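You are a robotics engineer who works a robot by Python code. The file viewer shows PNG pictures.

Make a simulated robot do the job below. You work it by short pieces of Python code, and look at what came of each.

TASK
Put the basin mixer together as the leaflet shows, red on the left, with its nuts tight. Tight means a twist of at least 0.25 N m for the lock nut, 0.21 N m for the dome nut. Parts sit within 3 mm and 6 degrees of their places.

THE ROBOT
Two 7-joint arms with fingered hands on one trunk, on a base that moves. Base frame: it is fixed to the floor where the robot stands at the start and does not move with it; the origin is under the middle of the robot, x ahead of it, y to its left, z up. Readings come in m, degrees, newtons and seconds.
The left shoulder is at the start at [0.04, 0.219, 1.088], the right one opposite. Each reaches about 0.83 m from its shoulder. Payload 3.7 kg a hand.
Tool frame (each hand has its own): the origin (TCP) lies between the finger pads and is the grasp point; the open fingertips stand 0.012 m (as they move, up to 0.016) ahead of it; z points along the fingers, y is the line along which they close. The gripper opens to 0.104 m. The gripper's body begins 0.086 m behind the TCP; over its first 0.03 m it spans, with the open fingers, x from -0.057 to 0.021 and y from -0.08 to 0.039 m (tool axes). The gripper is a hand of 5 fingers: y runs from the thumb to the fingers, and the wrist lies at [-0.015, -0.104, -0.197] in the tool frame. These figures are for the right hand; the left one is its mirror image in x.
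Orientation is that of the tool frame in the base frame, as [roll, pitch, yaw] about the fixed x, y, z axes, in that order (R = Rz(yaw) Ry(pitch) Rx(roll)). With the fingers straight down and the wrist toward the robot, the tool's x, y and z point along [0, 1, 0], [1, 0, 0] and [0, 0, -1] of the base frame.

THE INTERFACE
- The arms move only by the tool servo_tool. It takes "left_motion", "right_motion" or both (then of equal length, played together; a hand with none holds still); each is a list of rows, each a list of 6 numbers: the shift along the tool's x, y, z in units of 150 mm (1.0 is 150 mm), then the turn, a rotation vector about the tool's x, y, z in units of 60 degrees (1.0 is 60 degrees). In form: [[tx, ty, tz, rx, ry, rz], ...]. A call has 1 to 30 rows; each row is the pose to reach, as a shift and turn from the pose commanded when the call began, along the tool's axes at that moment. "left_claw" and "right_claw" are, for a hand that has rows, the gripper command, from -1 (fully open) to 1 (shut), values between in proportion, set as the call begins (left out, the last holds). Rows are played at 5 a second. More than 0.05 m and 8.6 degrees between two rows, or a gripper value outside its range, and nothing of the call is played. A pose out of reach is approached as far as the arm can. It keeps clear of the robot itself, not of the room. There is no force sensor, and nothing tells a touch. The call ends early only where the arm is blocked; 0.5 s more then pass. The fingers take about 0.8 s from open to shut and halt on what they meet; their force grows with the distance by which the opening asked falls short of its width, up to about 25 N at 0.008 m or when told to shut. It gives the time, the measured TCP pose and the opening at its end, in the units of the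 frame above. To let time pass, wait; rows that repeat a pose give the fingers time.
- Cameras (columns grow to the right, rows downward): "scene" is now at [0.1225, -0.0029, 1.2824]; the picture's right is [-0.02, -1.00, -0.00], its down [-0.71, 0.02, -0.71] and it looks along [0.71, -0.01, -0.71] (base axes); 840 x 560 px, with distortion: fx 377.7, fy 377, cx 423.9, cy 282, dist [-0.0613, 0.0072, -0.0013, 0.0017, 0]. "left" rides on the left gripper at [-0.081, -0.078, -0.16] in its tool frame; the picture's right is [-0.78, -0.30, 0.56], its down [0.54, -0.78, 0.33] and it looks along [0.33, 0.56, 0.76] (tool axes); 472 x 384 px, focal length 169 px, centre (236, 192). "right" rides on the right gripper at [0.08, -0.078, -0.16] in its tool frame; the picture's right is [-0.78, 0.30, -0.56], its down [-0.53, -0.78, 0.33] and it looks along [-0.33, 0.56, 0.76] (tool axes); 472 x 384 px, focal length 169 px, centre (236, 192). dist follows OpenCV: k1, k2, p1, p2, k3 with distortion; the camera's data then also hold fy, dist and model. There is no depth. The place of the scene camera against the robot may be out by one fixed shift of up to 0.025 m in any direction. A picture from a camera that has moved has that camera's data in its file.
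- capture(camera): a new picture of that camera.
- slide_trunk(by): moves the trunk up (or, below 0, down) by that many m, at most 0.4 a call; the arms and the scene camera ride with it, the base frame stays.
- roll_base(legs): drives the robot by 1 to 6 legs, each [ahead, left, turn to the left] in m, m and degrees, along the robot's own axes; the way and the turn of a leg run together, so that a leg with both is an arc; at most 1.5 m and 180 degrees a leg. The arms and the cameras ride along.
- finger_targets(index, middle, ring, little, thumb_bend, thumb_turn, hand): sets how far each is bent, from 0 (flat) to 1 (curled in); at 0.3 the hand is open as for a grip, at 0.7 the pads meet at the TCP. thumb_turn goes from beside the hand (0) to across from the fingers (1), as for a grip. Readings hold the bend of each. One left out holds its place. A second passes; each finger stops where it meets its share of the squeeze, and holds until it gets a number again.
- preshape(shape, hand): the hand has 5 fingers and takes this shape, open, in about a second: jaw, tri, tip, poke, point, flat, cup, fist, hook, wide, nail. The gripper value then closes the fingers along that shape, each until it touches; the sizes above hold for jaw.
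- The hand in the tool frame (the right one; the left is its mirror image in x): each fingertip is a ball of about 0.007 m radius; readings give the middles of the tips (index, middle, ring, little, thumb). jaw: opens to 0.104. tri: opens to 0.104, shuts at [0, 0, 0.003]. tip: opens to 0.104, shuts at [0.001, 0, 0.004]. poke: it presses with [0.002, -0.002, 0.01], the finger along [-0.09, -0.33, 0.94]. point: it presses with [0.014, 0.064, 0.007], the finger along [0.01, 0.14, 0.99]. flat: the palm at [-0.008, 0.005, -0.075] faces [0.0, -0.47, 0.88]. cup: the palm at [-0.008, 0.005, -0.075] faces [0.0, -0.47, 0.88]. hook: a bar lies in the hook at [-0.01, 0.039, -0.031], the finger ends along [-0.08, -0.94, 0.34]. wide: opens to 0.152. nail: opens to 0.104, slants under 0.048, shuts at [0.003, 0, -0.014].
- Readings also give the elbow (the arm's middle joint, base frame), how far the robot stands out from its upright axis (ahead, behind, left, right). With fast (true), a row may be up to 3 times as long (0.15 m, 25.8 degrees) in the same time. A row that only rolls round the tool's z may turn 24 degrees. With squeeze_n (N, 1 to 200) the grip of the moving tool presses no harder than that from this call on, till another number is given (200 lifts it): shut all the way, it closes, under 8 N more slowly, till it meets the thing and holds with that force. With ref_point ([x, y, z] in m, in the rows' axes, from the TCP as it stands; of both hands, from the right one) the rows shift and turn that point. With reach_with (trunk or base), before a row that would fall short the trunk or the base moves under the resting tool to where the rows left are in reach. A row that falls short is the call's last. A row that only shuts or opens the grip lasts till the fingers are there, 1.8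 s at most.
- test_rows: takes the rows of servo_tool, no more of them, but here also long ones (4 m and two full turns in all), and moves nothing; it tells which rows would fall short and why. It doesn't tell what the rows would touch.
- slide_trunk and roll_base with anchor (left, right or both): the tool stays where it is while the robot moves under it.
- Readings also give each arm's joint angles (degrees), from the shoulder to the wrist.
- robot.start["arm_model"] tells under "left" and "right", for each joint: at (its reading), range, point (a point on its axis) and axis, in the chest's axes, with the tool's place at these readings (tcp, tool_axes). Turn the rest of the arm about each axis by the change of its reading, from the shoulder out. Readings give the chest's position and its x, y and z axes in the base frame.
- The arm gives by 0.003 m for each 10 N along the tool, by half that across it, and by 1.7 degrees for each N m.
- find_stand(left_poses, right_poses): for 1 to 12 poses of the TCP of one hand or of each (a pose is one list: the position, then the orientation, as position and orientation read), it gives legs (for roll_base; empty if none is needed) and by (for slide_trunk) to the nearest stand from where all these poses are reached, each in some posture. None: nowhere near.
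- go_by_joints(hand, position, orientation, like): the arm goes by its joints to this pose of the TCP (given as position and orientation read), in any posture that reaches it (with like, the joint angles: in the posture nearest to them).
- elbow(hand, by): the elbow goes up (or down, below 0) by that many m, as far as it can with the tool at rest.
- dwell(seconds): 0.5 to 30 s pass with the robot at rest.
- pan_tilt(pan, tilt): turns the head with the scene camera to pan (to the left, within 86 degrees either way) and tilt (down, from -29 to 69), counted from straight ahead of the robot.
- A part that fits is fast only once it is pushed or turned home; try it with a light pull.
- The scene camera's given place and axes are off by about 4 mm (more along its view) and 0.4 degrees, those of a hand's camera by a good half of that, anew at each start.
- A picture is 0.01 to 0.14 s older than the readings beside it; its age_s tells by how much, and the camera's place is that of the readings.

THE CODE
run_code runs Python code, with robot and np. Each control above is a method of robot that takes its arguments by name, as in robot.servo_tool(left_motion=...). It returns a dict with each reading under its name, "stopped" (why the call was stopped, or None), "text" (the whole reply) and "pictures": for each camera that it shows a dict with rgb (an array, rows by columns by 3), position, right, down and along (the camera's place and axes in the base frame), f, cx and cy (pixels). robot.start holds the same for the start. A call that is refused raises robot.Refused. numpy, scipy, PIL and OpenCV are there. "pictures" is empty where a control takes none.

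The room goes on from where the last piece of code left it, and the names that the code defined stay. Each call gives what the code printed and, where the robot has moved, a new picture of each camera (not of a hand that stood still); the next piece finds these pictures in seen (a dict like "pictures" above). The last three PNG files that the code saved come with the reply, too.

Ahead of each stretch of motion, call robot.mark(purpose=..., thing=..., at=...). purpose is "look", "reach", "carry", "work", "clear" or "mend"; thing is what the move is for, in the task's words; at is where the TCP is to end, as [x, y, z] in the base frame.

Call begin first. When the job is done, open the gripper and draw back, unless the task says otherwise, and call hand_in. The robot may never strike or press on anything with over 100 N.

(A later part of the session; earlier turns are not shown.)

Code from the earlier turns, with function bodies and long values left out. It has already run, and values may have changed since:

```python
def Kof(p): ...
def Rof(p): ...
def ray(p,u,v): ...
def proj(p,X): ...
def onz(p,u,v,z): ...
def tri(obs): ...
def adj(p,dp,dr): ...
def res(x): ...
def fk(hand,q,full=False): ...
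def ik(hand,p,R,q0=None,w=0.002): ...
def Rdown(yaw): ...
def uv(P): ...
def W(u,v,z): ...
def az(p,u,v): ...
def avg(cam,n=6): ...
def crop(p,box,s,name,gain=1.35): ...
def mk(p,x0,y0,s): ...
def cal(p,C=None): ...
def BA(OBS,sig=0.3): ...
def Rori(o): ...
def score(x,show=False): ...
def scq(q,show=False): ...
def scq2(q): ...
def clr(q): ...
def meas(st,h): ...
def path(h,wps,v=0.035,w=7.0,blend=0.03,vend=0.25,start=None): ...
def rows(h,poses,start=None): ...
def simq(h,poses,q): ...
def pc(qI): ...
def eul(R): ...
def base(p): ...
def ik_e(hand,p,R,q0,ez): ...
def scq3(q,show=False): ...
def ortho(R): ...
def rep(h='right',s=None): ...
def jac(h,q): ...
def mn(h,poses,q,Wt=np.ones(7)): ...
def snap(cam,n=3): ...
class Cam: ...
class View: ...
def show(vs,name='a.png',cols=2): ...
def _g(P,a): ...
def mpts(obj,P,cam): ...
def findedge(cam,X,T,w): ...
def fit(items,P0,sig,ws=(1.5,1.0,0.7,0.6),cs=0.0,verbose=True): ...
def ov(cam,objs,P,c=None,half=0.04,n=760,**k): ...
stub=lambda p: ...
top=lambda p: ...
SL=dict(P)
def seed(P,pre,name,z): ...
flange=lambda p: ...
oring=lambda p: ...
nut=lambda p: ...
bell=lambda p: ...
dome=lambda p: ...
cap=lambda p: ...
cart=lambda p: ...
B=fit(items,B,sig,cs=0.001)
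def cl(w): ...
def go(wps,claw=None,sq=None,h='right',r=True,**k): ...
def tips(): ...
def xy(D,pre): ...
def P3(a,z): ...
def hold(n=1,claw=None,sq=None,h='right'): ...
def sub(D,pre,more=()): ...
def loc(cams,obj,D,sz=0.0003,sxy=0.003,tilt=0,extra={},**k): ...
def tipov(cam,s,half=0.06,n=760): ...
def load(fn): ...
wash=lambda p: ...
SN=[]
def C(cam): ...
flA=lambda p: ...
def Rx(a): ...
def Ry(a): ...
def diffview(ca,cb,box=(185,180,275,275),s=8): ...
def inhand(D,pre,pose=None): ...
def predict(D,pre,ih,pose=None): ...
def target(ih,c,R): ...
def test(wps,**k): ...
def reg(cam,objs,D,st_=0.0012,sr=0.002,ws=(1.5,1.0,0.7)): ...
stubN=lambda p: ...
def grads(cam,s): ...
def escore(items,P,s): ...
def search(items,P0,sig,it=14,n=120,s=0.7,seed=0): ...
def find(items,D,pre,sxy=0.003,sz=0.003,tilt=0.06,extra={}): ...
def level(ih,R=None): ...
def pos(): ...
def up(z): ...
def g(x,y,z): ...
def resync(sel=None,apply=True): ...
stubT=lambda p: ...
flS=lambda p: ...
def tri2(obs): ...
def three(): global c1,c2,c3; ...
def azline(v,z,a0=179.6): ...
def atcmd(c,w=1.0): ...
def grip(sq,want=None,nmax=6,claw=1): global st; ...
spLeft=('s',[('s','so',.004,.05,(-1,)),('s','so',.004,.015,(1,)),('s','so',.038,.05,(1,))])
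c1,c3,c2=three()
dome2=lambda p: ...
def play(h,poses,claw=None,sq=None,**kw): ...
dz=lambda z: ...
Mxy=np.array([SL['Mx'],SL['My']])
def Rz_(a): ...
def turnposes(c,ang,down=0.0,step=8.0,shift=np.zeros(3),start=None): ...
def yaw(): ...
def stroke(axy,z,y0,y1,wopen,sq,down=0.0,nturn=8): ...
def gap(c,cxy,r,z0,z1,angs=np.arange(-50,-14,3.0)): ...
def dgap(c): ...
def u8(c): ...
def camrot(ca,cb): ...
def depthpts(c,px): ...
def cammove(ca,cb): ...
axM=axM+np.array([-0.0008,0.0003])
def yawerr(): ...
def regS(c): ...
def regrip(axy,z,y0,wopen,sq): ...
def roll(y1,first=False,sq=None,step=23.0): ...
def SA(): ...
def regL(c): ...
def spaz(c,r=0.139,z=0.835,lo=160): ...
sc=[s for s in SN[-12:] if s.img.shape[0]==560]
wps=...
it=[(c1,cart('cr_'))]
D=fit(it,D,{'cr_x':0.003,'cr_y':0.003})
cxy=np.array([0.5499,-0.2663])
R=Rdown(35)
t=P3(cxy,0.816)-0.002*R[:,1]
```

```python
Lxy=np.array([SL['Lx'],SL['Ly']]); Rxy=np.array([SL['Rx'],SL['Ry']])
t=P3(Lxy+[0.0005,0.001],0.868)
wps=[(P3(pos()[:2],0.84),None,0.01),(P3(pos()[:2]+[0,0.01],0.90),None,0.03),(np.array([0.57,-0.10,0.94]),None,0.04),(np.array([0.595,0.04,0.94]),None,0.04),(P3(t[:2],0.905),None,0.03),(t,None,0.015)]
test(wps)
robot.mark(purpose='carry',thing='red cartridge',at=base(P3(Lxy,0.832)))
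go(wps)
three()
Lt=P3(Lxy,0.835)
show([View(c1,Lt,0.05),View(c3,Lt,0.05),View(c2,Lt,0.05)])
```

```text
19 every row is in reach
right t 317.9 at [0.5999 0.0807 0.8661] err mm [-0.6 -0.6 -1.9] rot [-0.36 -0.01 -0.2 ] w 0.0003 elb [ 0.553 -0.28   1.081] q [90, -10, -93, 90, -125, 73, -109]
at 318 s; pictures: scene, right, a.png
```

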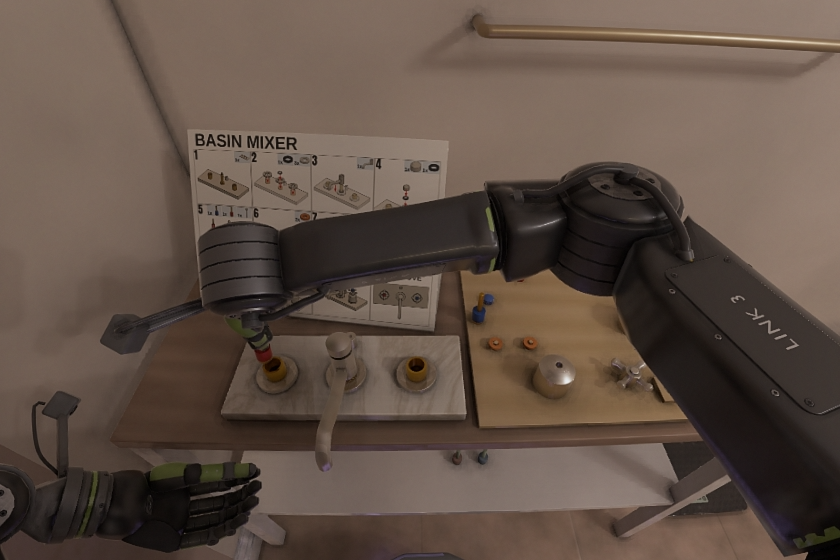

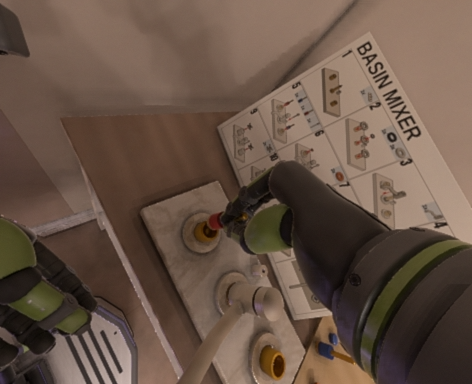

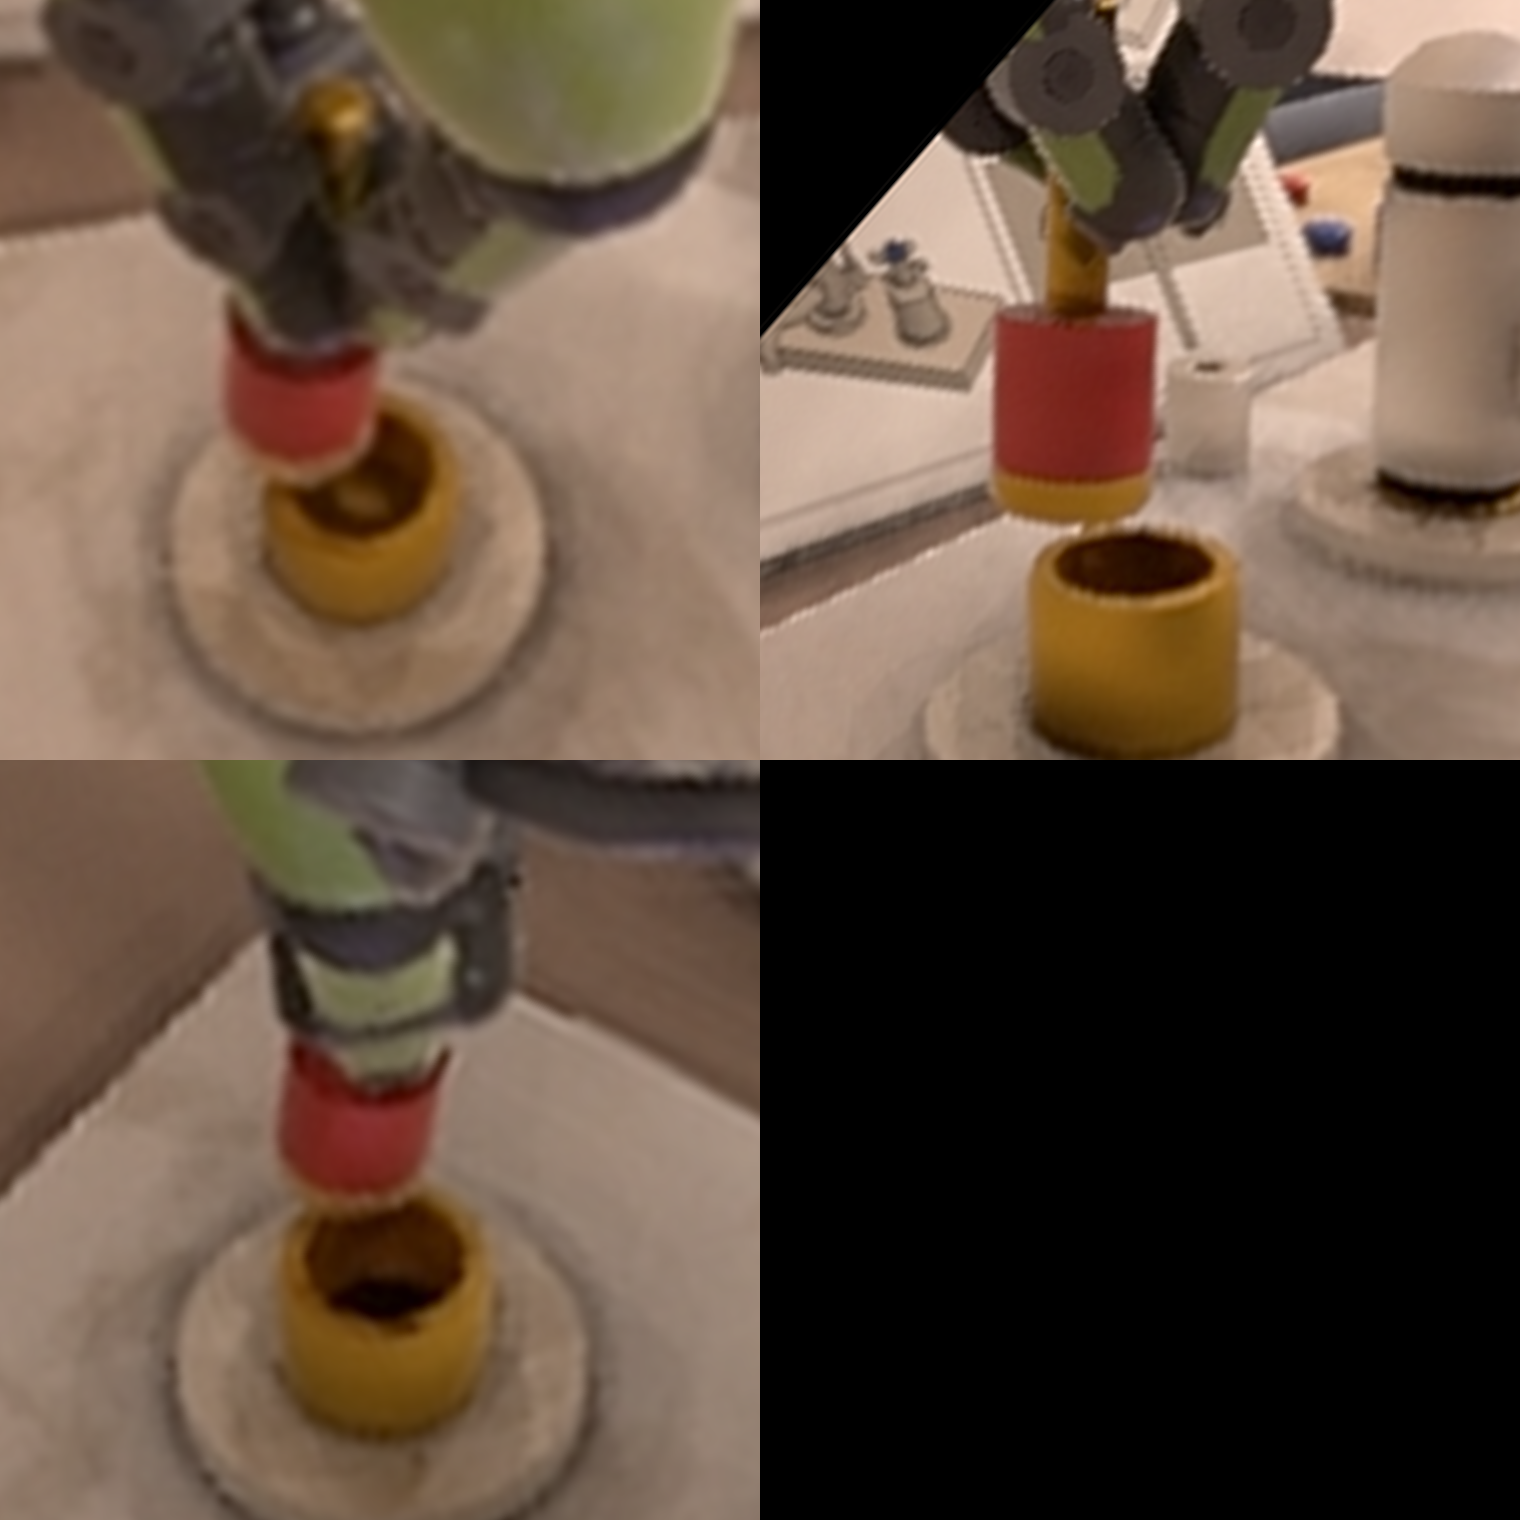

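```python
print(tips()[[0,1,4]])
def regR(c,objs): 
    atcmd(c); reg(c,objs,SL,ws=(2.5,2,1.5,1.0,0.7,0.7))
stubS=lambda p:(p,[('s','ro',0.012,0.026),('c','ri','hs','near')])
regR(c1,[flS('L'),flS('M'),flS('R'),stubS('L'),stubT('R')]); regL(c3); regS(c2)
D=dict(SL); D.update(cx=0.606,cy=0.086,cz=0.816,cr=0.0103,ch=0.0276,sr=0.0041,sh=0.0652,cb=0,ca=0,c0=0.005)
cL=('c',[('s','cr',0.004,'ch'),('c','cr','c0','near'),('c','cr','ch','near'),('s','sr',0.029,0.034)])
cR=('c',[('s','cr',0.004,0.02),('c','cr','c0','near'),('c','sr','sh','far')])
cS=('c',[('s','cr',0.004,0.02),('c','cr','c0','near')])
it=[(c1,cR),(c3,cL),(c2,cS)]
D=find(it,D,'c',sxy=0.004,tilt=0.1)
D=fit(it,D,{'cx':0.002,'cy':0.002,'cz':0.002,'ca':0.05,'cb':0.05,'cr':0.001,'ch':0.002,'sh':0.002})
show([ov(c1,[cR,stubT('L')],D,Lt,0.05),ov(c3,[cL,stubT('L')],D,Lt,0.05),ov(c2,[cS,stubT('L')],D,Lt,0.05)])
```

```text
[[ 0.0079  0.001   0.0028]
 [-0.0096  0.0042  0.0032]
 [ 0.0016 -0.0056  0.0013]]
reg right [-1.1 -1.2 -0.9 -2.5  1.2  1.7] med 0.20 n 186/201
reg left [-0.5 -0.9  0.1 -2.2  0.6  1.1] med 0.18 n 150/158
reg scene [-0.9 -0.6  1.7 -2.8  0.   4.6] med 0.21 n 209/227
cx=604.3(0.2) cy=89.1(0.1) cz=820.4(0.1) ca=26.3(6.6) cb=-131.3(5.1) | med res 0.23 px
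cx=604.0(0.2) cy=89.2(0.1) cz=820.4(0.1) ca=43.2(9.3) cb=-142.5(6.1) cr=10.3(0.1) ch=27.0(0.2) sh=63.7(0.5) | med res 0.20 px
at 318 s; pictures: a.png
```

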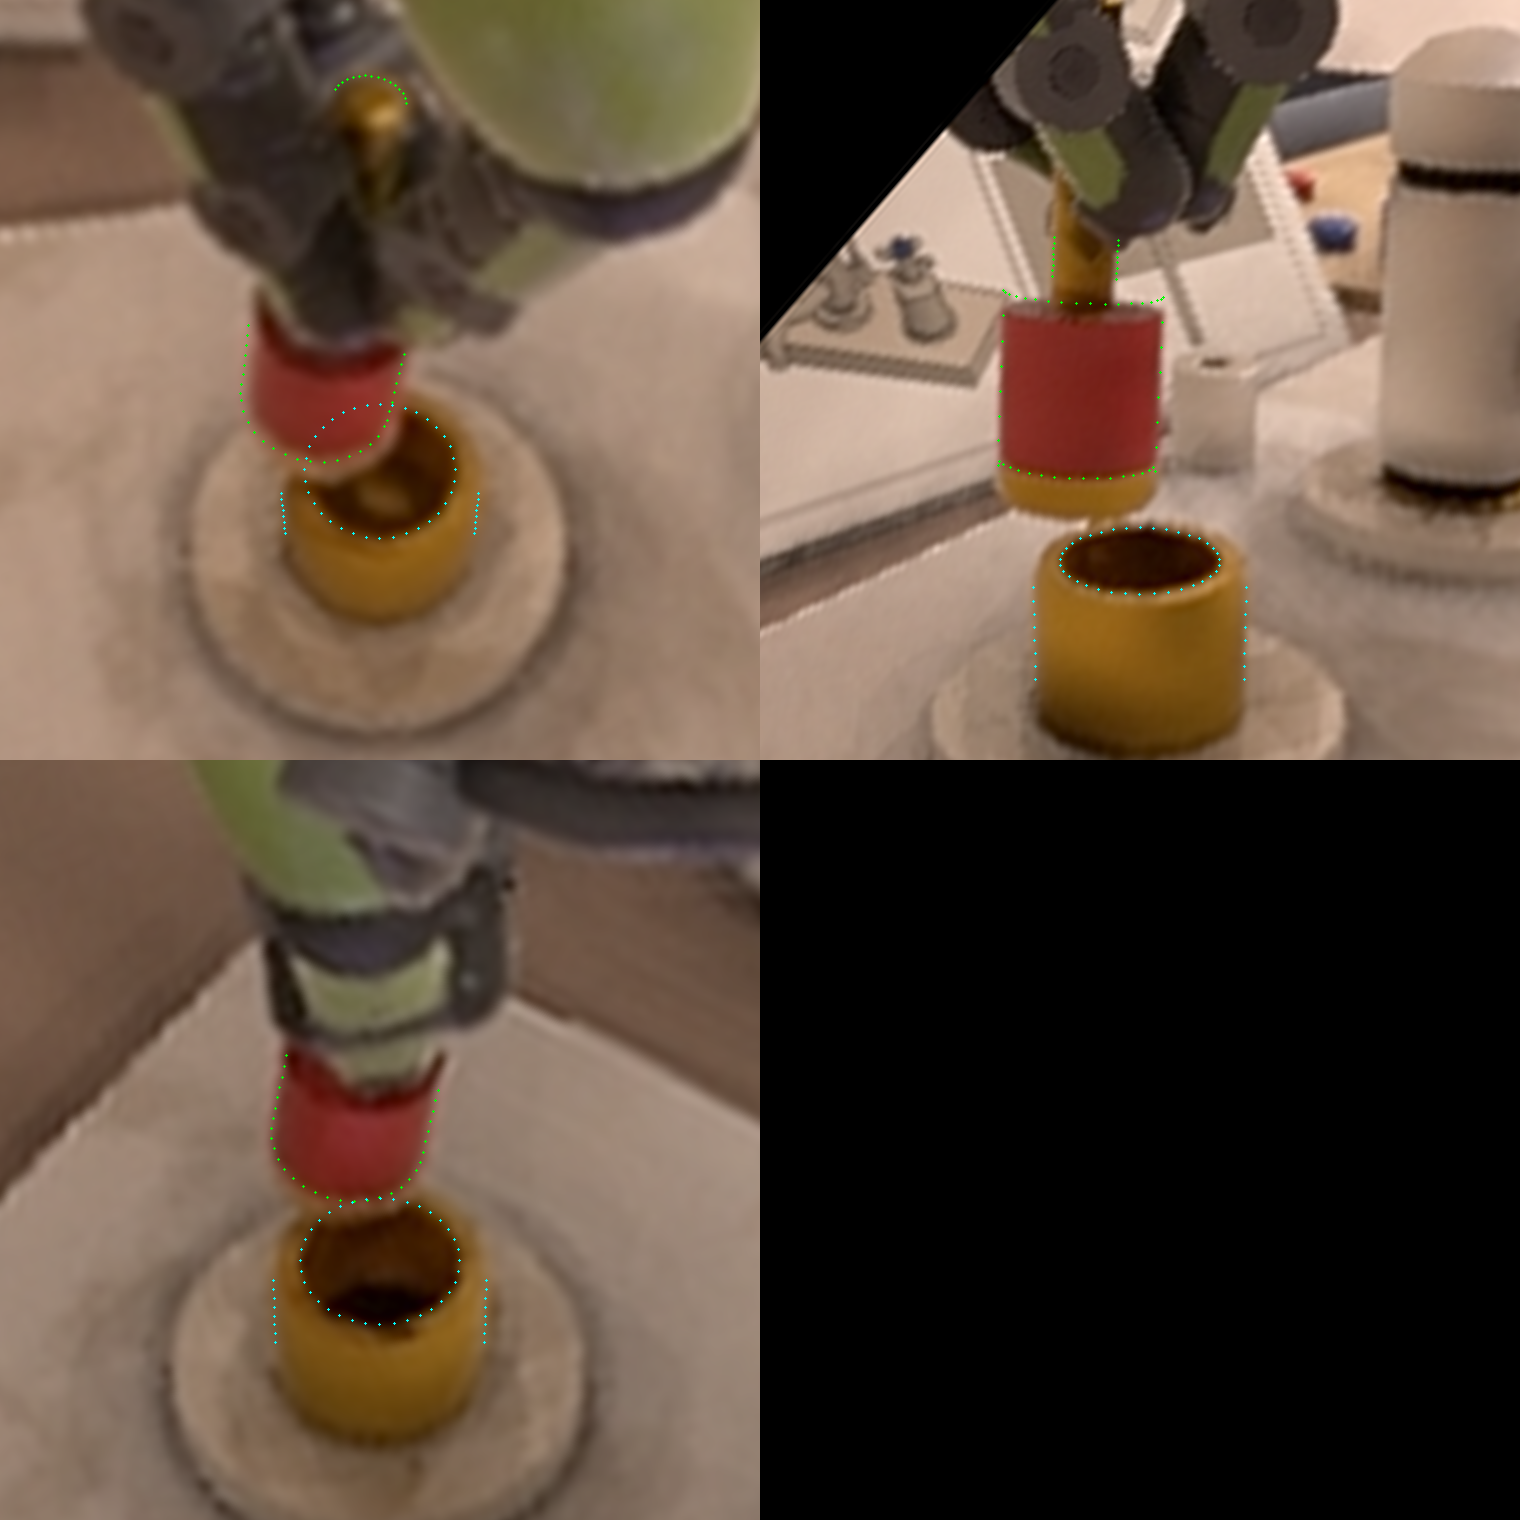

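```python
D.update(ch=0.0252,c0=0.005,sh=0.063,rb=0.0088,cz=0.820,ca=0.02,cb=-0.12)
cL=('c',[('s','cr',0.004,'ch'),('c','cr','c0','near'),('c','cr','ch','near'),('s','sr',0.028,0.033),('c','rb',0,(-50,50))])
it=[(c1,cR),(c3,cL),(c2,cS)]
sg={'cx':0.001,'cy':0.001,'cz':0.001,'ca':0.04,'cb':0.04,'cr':0.0003,'ch':0.001,'sh':0.002,'c0':0.001}
D=search(it,D,sg); D=fit(it,D,sg,ws=(0.8,0.6,0.6))
show([ov(c1,[cR,stubT('L')],D,Lt,0.04),ov(c3,[cL,stubT('L')],D,Lt,0.04),ov(c2,[cS,stubT('L')],D,Lt,0.04)])
```

```text
cx=604.1(0.2) cy=89.3(0.1) cz=819.6(0.1) ca=43.5(9.6) cb=-138.5(6.9) cr=10.2(0.1) ch=25.5(0.2) sh=63.9(0.5) c0=5.7(0.2) | med res 0.20 px
at 318 s; pictures: a.png
```

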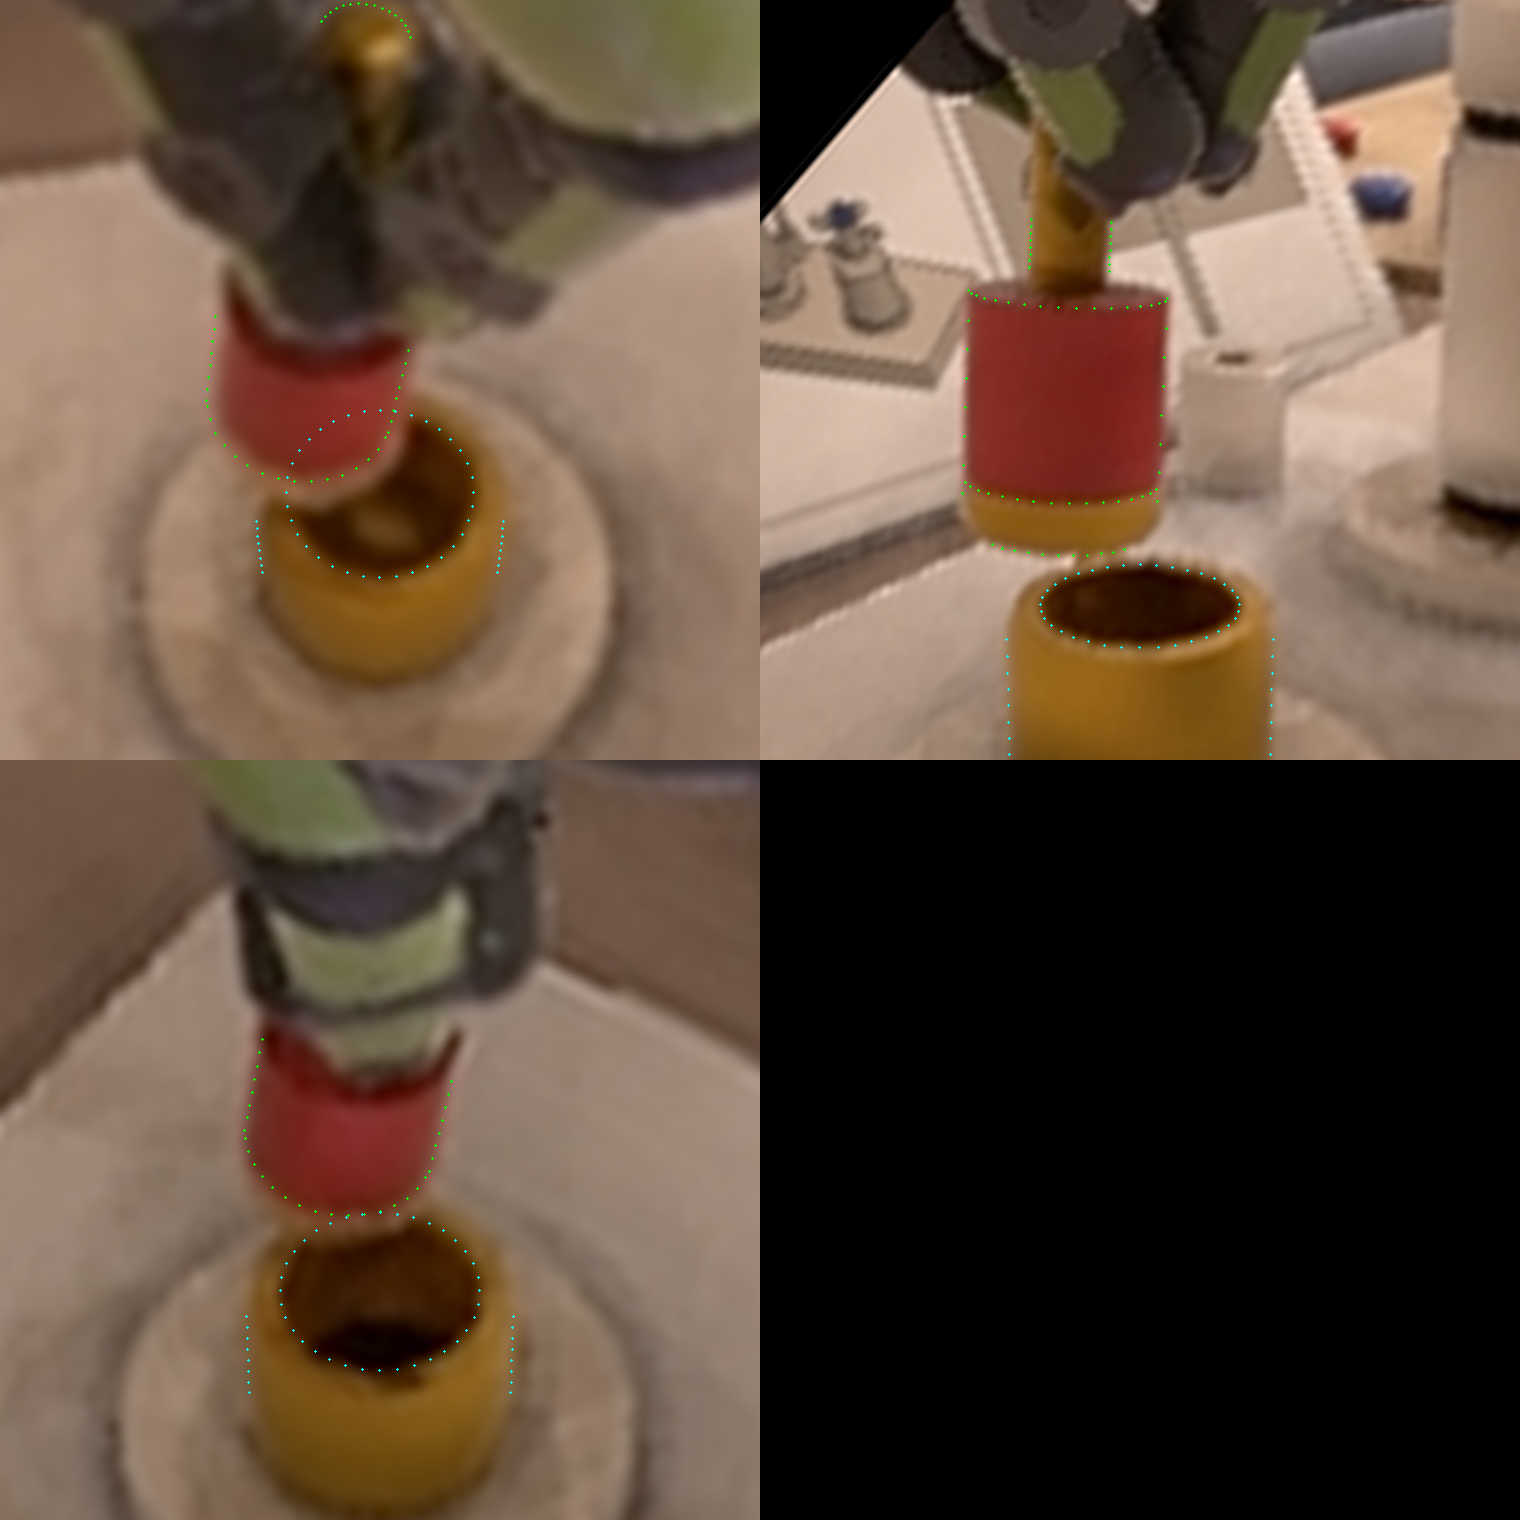

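```python
D['cy']-=0.0005
IH=inhand(D,'c'); print(IH); R=level(IH)
t1=target(IH,P3(Lxy,0.8125),R)
test([(t1[0],R,0.005)])
go([(t1[0],R,0.005)],w=3)
three()
regR(c1,[flS('L'),flS('M'),flS('R'),stubS('L'),stubT('R')]); regL(c3); regS(c2)
D=predict(D,'c',IH)
it=[(c1,cR),(c3,cL),(c2,cS)]
D=find(it,D,'c',sxy=0.002,sz=0.002,tilt=0.05)
show([ov(c1,[cR,stubT('L')],D,Lt,0.04),ov(c3,[cL,stubT('L')],D,Lt,0.04),ov(c2,[cS,stubT('L')],D,Lt,0.04)])
```

```text
(array([0.0041, 0.0072, 0.0484]), array([-0.137 , -0.0434, -0.9896]))
4 every row is in reach
right t 319.2 at [0.5953 0.079  0.8601] err mm [ 0.9 -0.5 -1.2] rot [-0.32 -0.12 -0.09] w 0.0003 elb [ 0.545 -0.257  1.079] q [89, -14, -94, 87, -126, 80, -112]
reg right [-0.5 -1.4 -1.4 -0.4  1.2 -0.6] med 0.20 n 186/207
reg left [-0.5 -0.9  0.2 -1.   0.4  1. ] med 0.20 n 148/158
reg scene [-0.7 -0.6  1.5 -2.5 -0.1  4.3] med 0.29 n 199/227
cx=601.0(0.1) cy=82.4(0.2) cz=812.6(0.1) ca=4.3(5.3) cb=-33.8(5.4) | med res 0.21 px
at 319 s; pictures: scene, right, a.png
```

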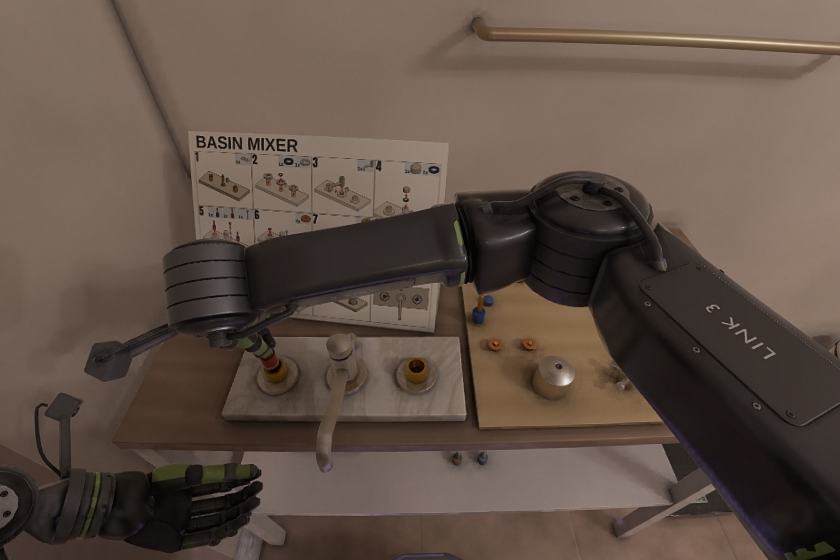

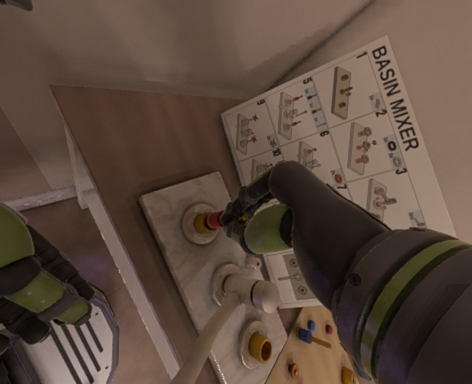

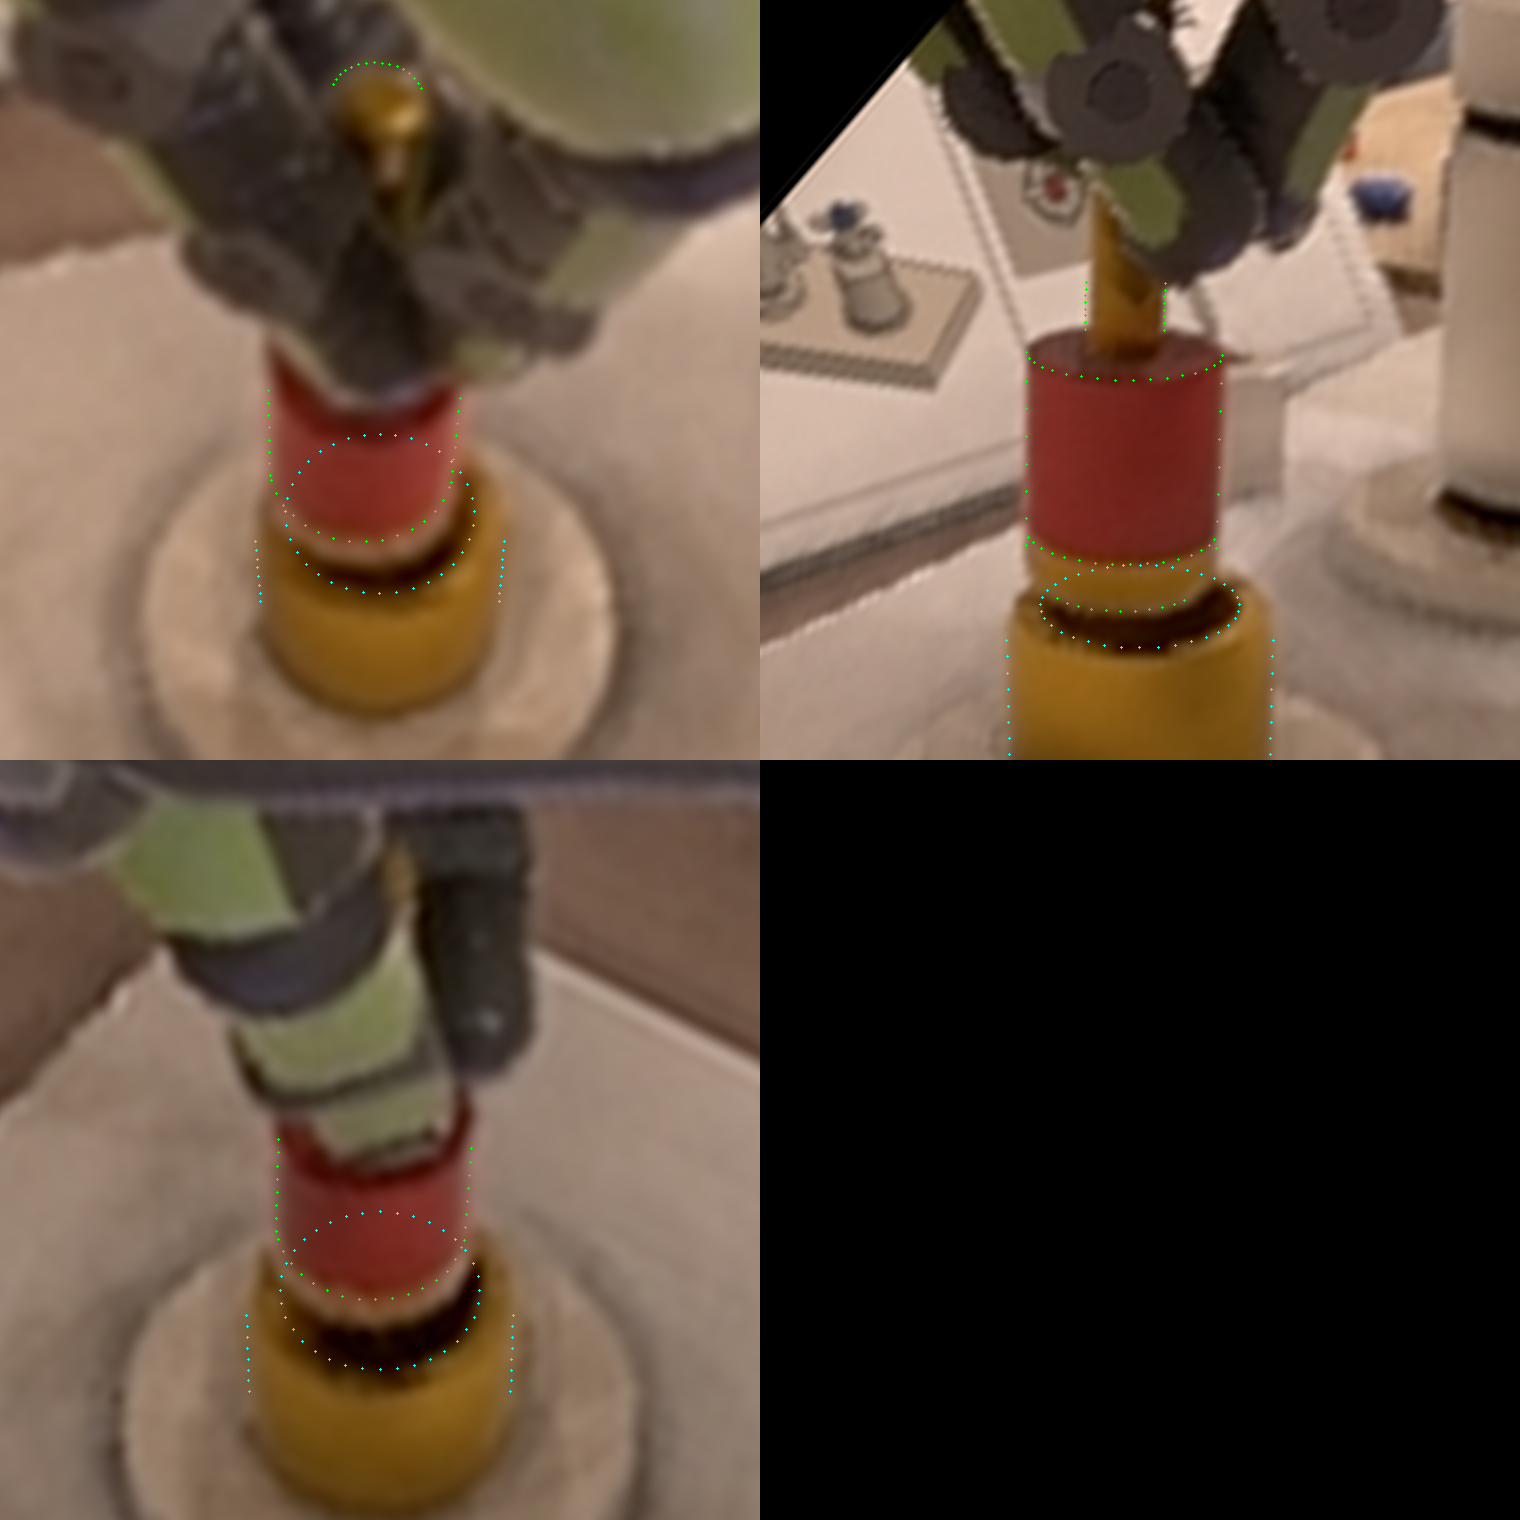

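```python
D['cy']-=0.0003
IH=inhand(D,'c'); R=level(IH)
go([(target(IH,P3(Lxy,0.8115),R)[0],R,0.003),(target(IH,P3(Lxy,0.799),R)[0],R,0.003)],w=3)
three(); regL(c3)
show([View(c1,P3(Lxy,0.82),0.04),View(c3,P3(Lxy,0.82),0.04)])
```

```text
right t 321.0 at [0.593  0.0802 0.8474] err mm [-0.1  0.8 -0.3] rot [ 0.04  0.11 -0.02] w 0.0003 elb [ 0.537 -0.252  1.063] q [85, -16, -92, 85, -129, 83, -115]
reg left [-0.7 -0.8  0.7 -0.8  0.5  0.4] med 0.22 n 136/158
at 321 s; pictures: scene, right, a.png
```

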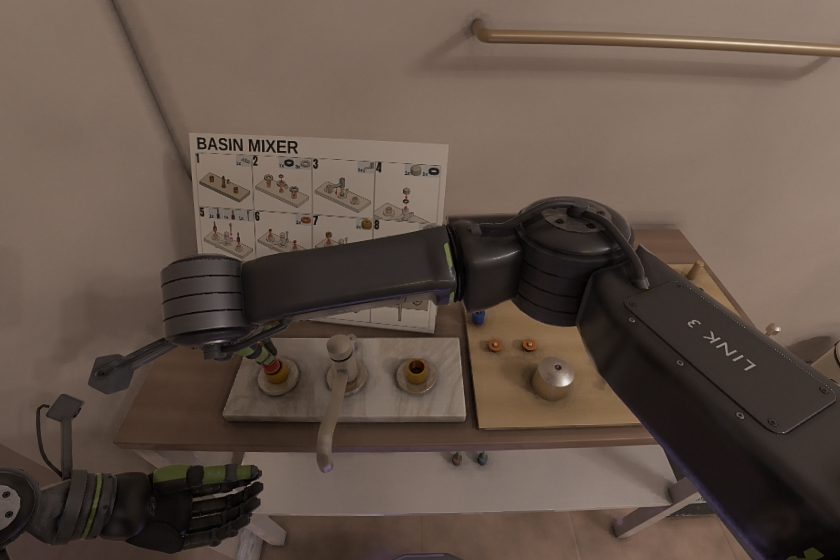

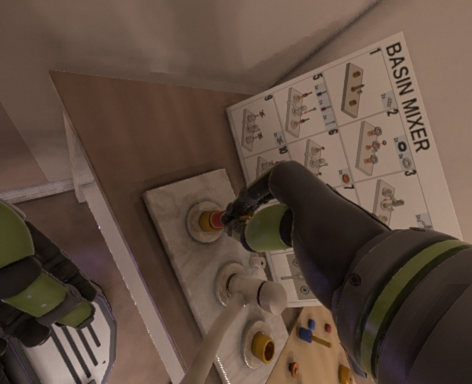

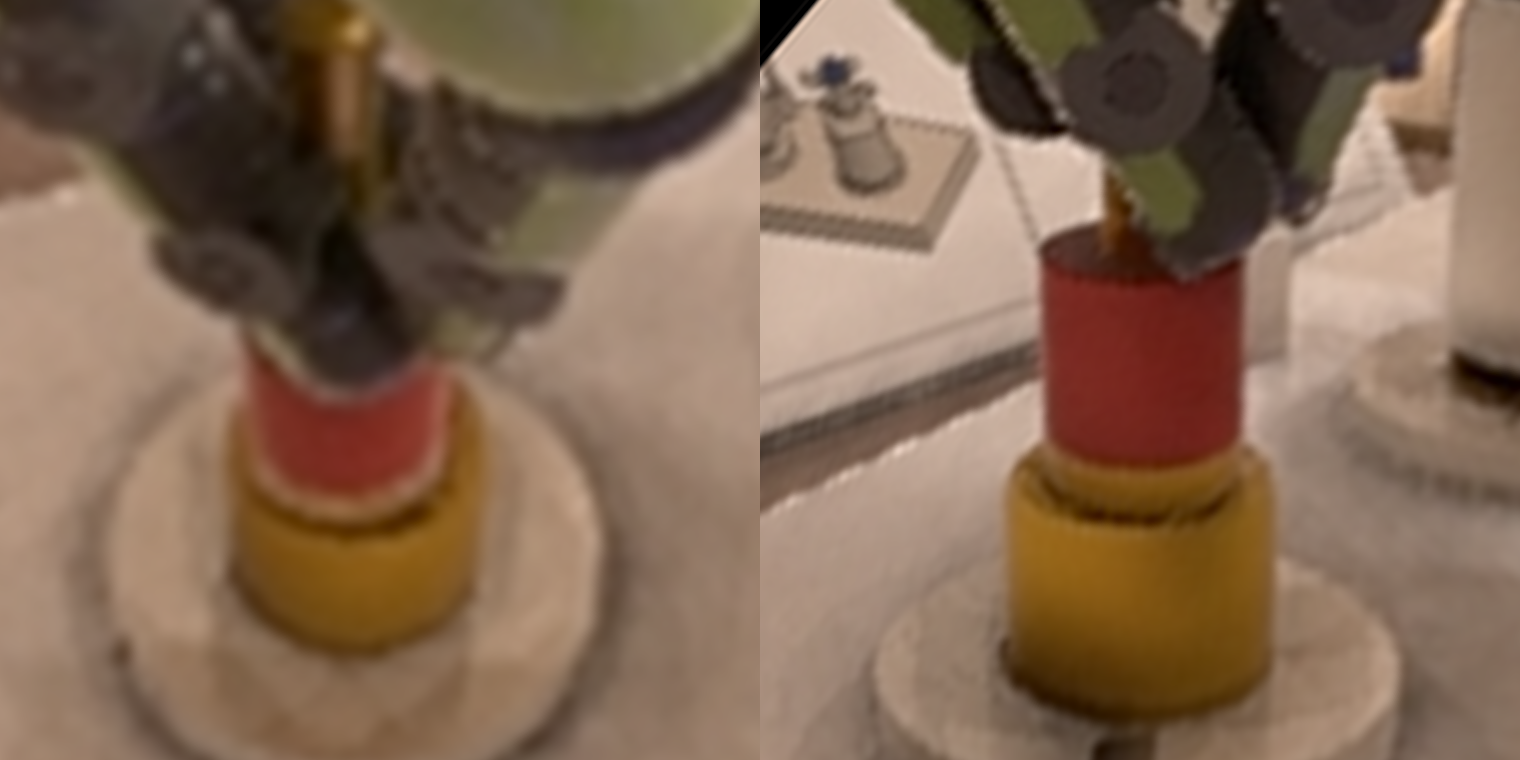

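```python
regR(c1,[flS('L'),flS('M'),flS('R'),stubS('L'),stubT('R')]); regS(c2)
stubO=lambda p:(p,[('s','ro',0.012,0.026)])
reg(c3,[flS('L'),stubO('L'),spLeft,flS('M')],SL)
D.update(cx=Lxy[0],cy=Lxy[1],cz=0.809,ca=0,cb=0)
cL=('c',[('s','cr',0.007,'ch'),('c','cr','c0','near'),('c','cr','ch',(-80,10))])
it=[(c1,cR),(c3,cL),(c2,cS)]
D=find(it,D,'c',sxy=0.002,sz=0.002,tilt=0.05)
Lt=P3(Lxy,0.82)
show([ov(c1,[cR,stubT('L')],D,Lt,0.03),ov(c3,[cL,stubT('L')],D,Lt,0.03),ov(c2,[cS,stubT('L')],D,Lt,0.03),View(c3,P3(Lxy,0.81),0.018)])
print(tips()[[0,1,4]])
```

```text
reg right [-1.5 -0.5  0.4 -0.7  1.2  0.8] med 0.20 n 188/207
reg scene [-1.1 -0.7  1.9 -2.4  0.   4. ] med 0.20 n 209/227
reg left [-0.1 -0.   0.1 -0.1  0.5  0.7] med 0.19 n 111/122
cx=598.5(0.2) cy=81.3(0.2) cz=809.7(0.1) ca=-9.5(8.3) cb=42.4(5.7) | med res 0.21 px
[[ 0.0079  0.001   0.0028]
 [-0.009   0.0027  0.0031]
 [ 0.0002 -0.0042  0.0027]]
at 321 s; pictures: a.png
```

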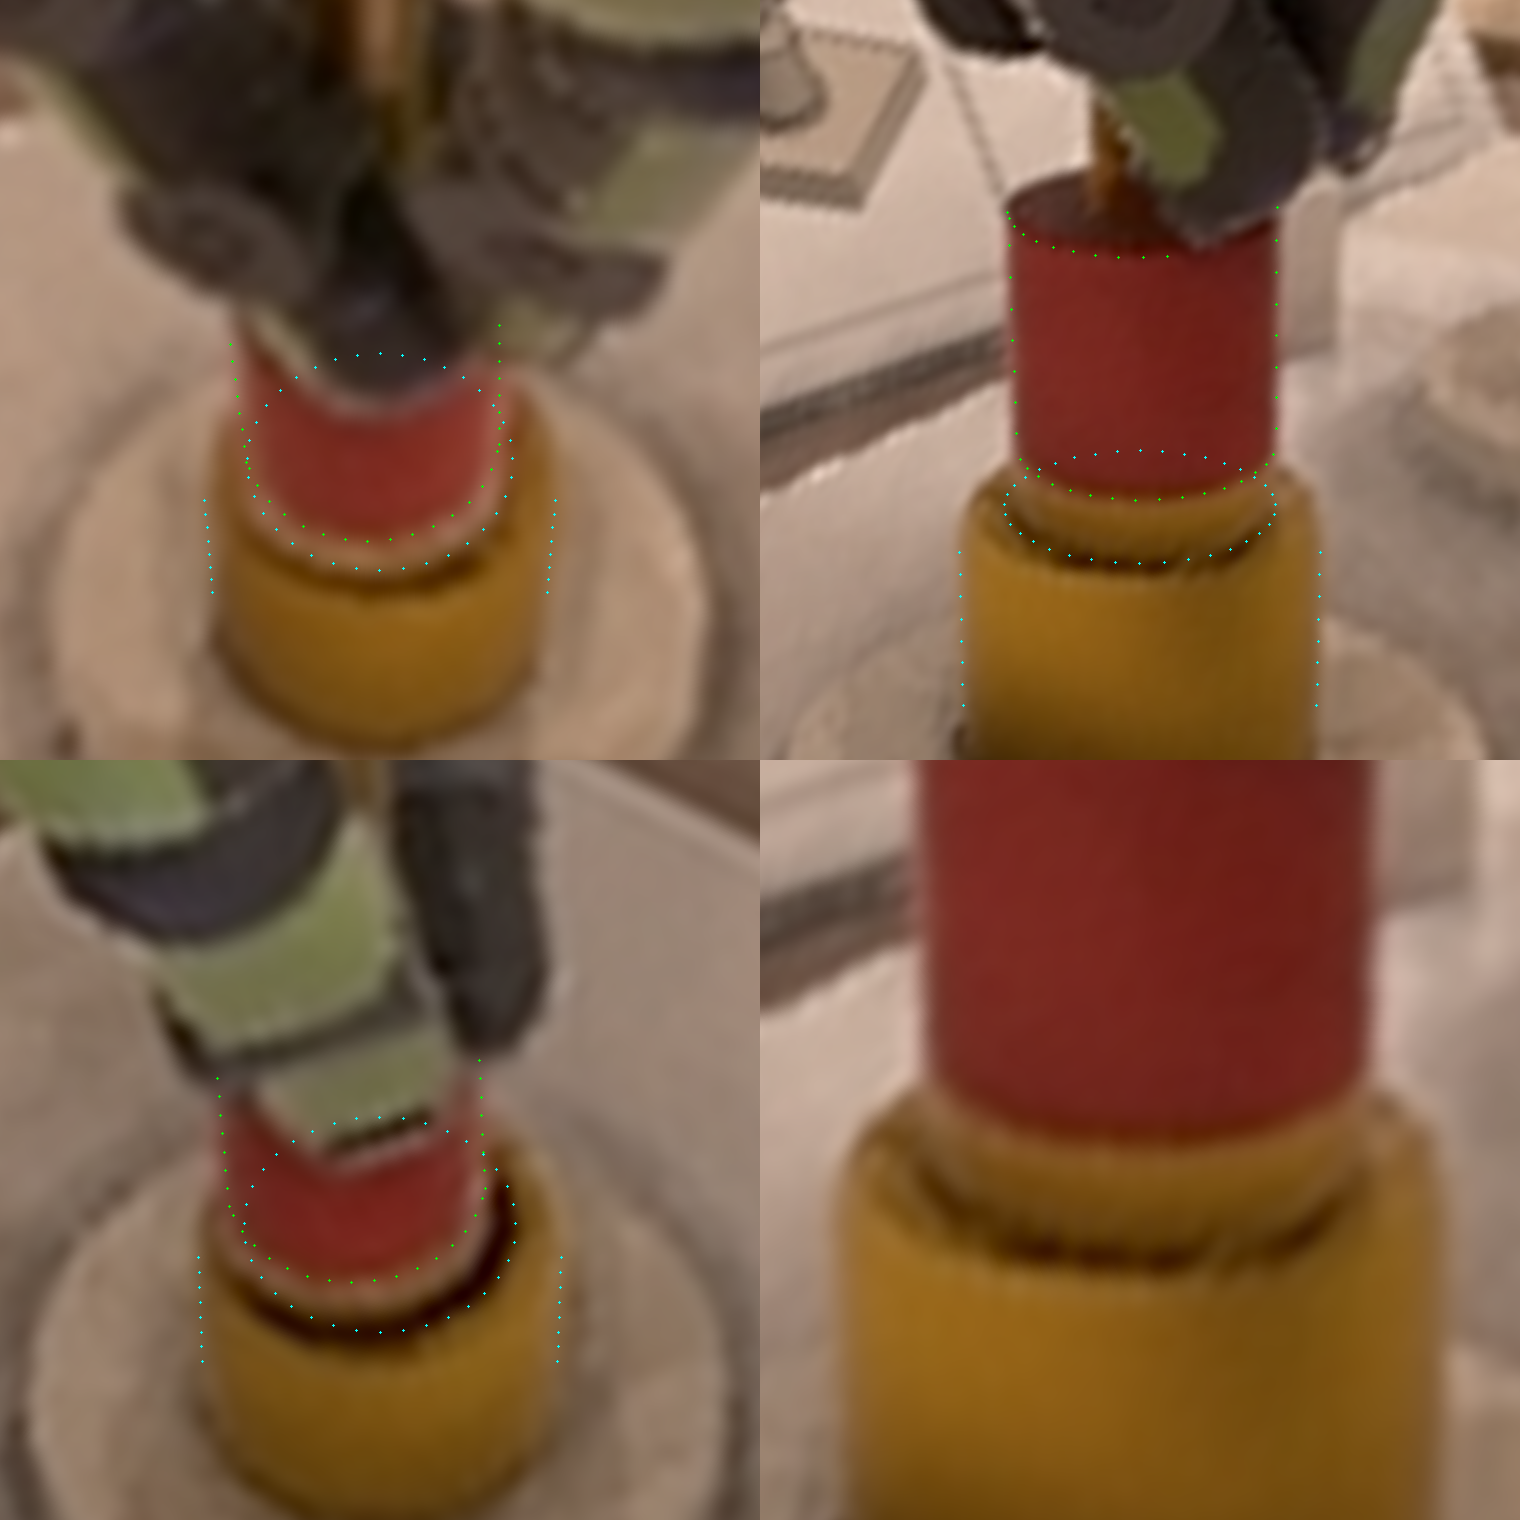

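```python
IH=inhand(D,'c'); print(IH); R=level(IH)
robot.mark(purpose='mend',thing='red cartridge',at=base(P3(Lxy,0.826)))
go([(pos()+dz(0.002),None,0.002),(target(IH,P3(Lxy,0.8115),R)[0],R,0.002)],w=3)
three()
regR(c1,[flS('L'),flS('M'),flS('R'),stubO('L'),stubT('R')]); regS(c2); reg(c3,[flS('L'),stubO('L'),spLeft,flS('M')],SL,ws=(2,1.5,1,0.7))
D=predict(D,'c',IH)
it=[(c1,cR),(c3,cL),(c2,cS)]
D=find(it,D,'c',sxy=0.002,sz=0.002,tilt=0.05)
show([ov(c1,[cR,stubT('L')],D,Lt,0.03),ov(c3,[cL,stubT('L')],D,Lt,0.03),ov(c2,[cS,stubT('L')],D,Lt,0.03),View(c3,P3(Lxy,0.81),0.018)])
```

```text
(array([0.0048, 0.0077, 0.0373]), array([-0.127 , -0.0427, -0.991 ]))
right t 322.4 at [0.5953 0.0771 0.8476] err mm [ 0.3  0.3 -1.8] rot [-0.38  0.01 -0.1 ] w 0.0003 elb [ 0.544 -0.261  1.054] q [84, -13, -92, 87, -130, 82, -114]
reg right [-1.8 -1.6 -1.1 -2.7  2.   2.7] med 0.20 n 176/191
reg scene [-0.9 -0.6  1.7 -2.4  0.1  3.9] med 0.25 n 208/227
reg left [-0.6 -0.8  0.7 -1.2  0.4  0.9] med 0.20 n 112/122
cx=601.5(0.2) cy=81.3(0.2) cz=808.6(0.1) ca=-16.7(5.9) cb=-53.0(4.9) | med res 0.19 px
at 322 s; pictures: scene, right, a.png
```

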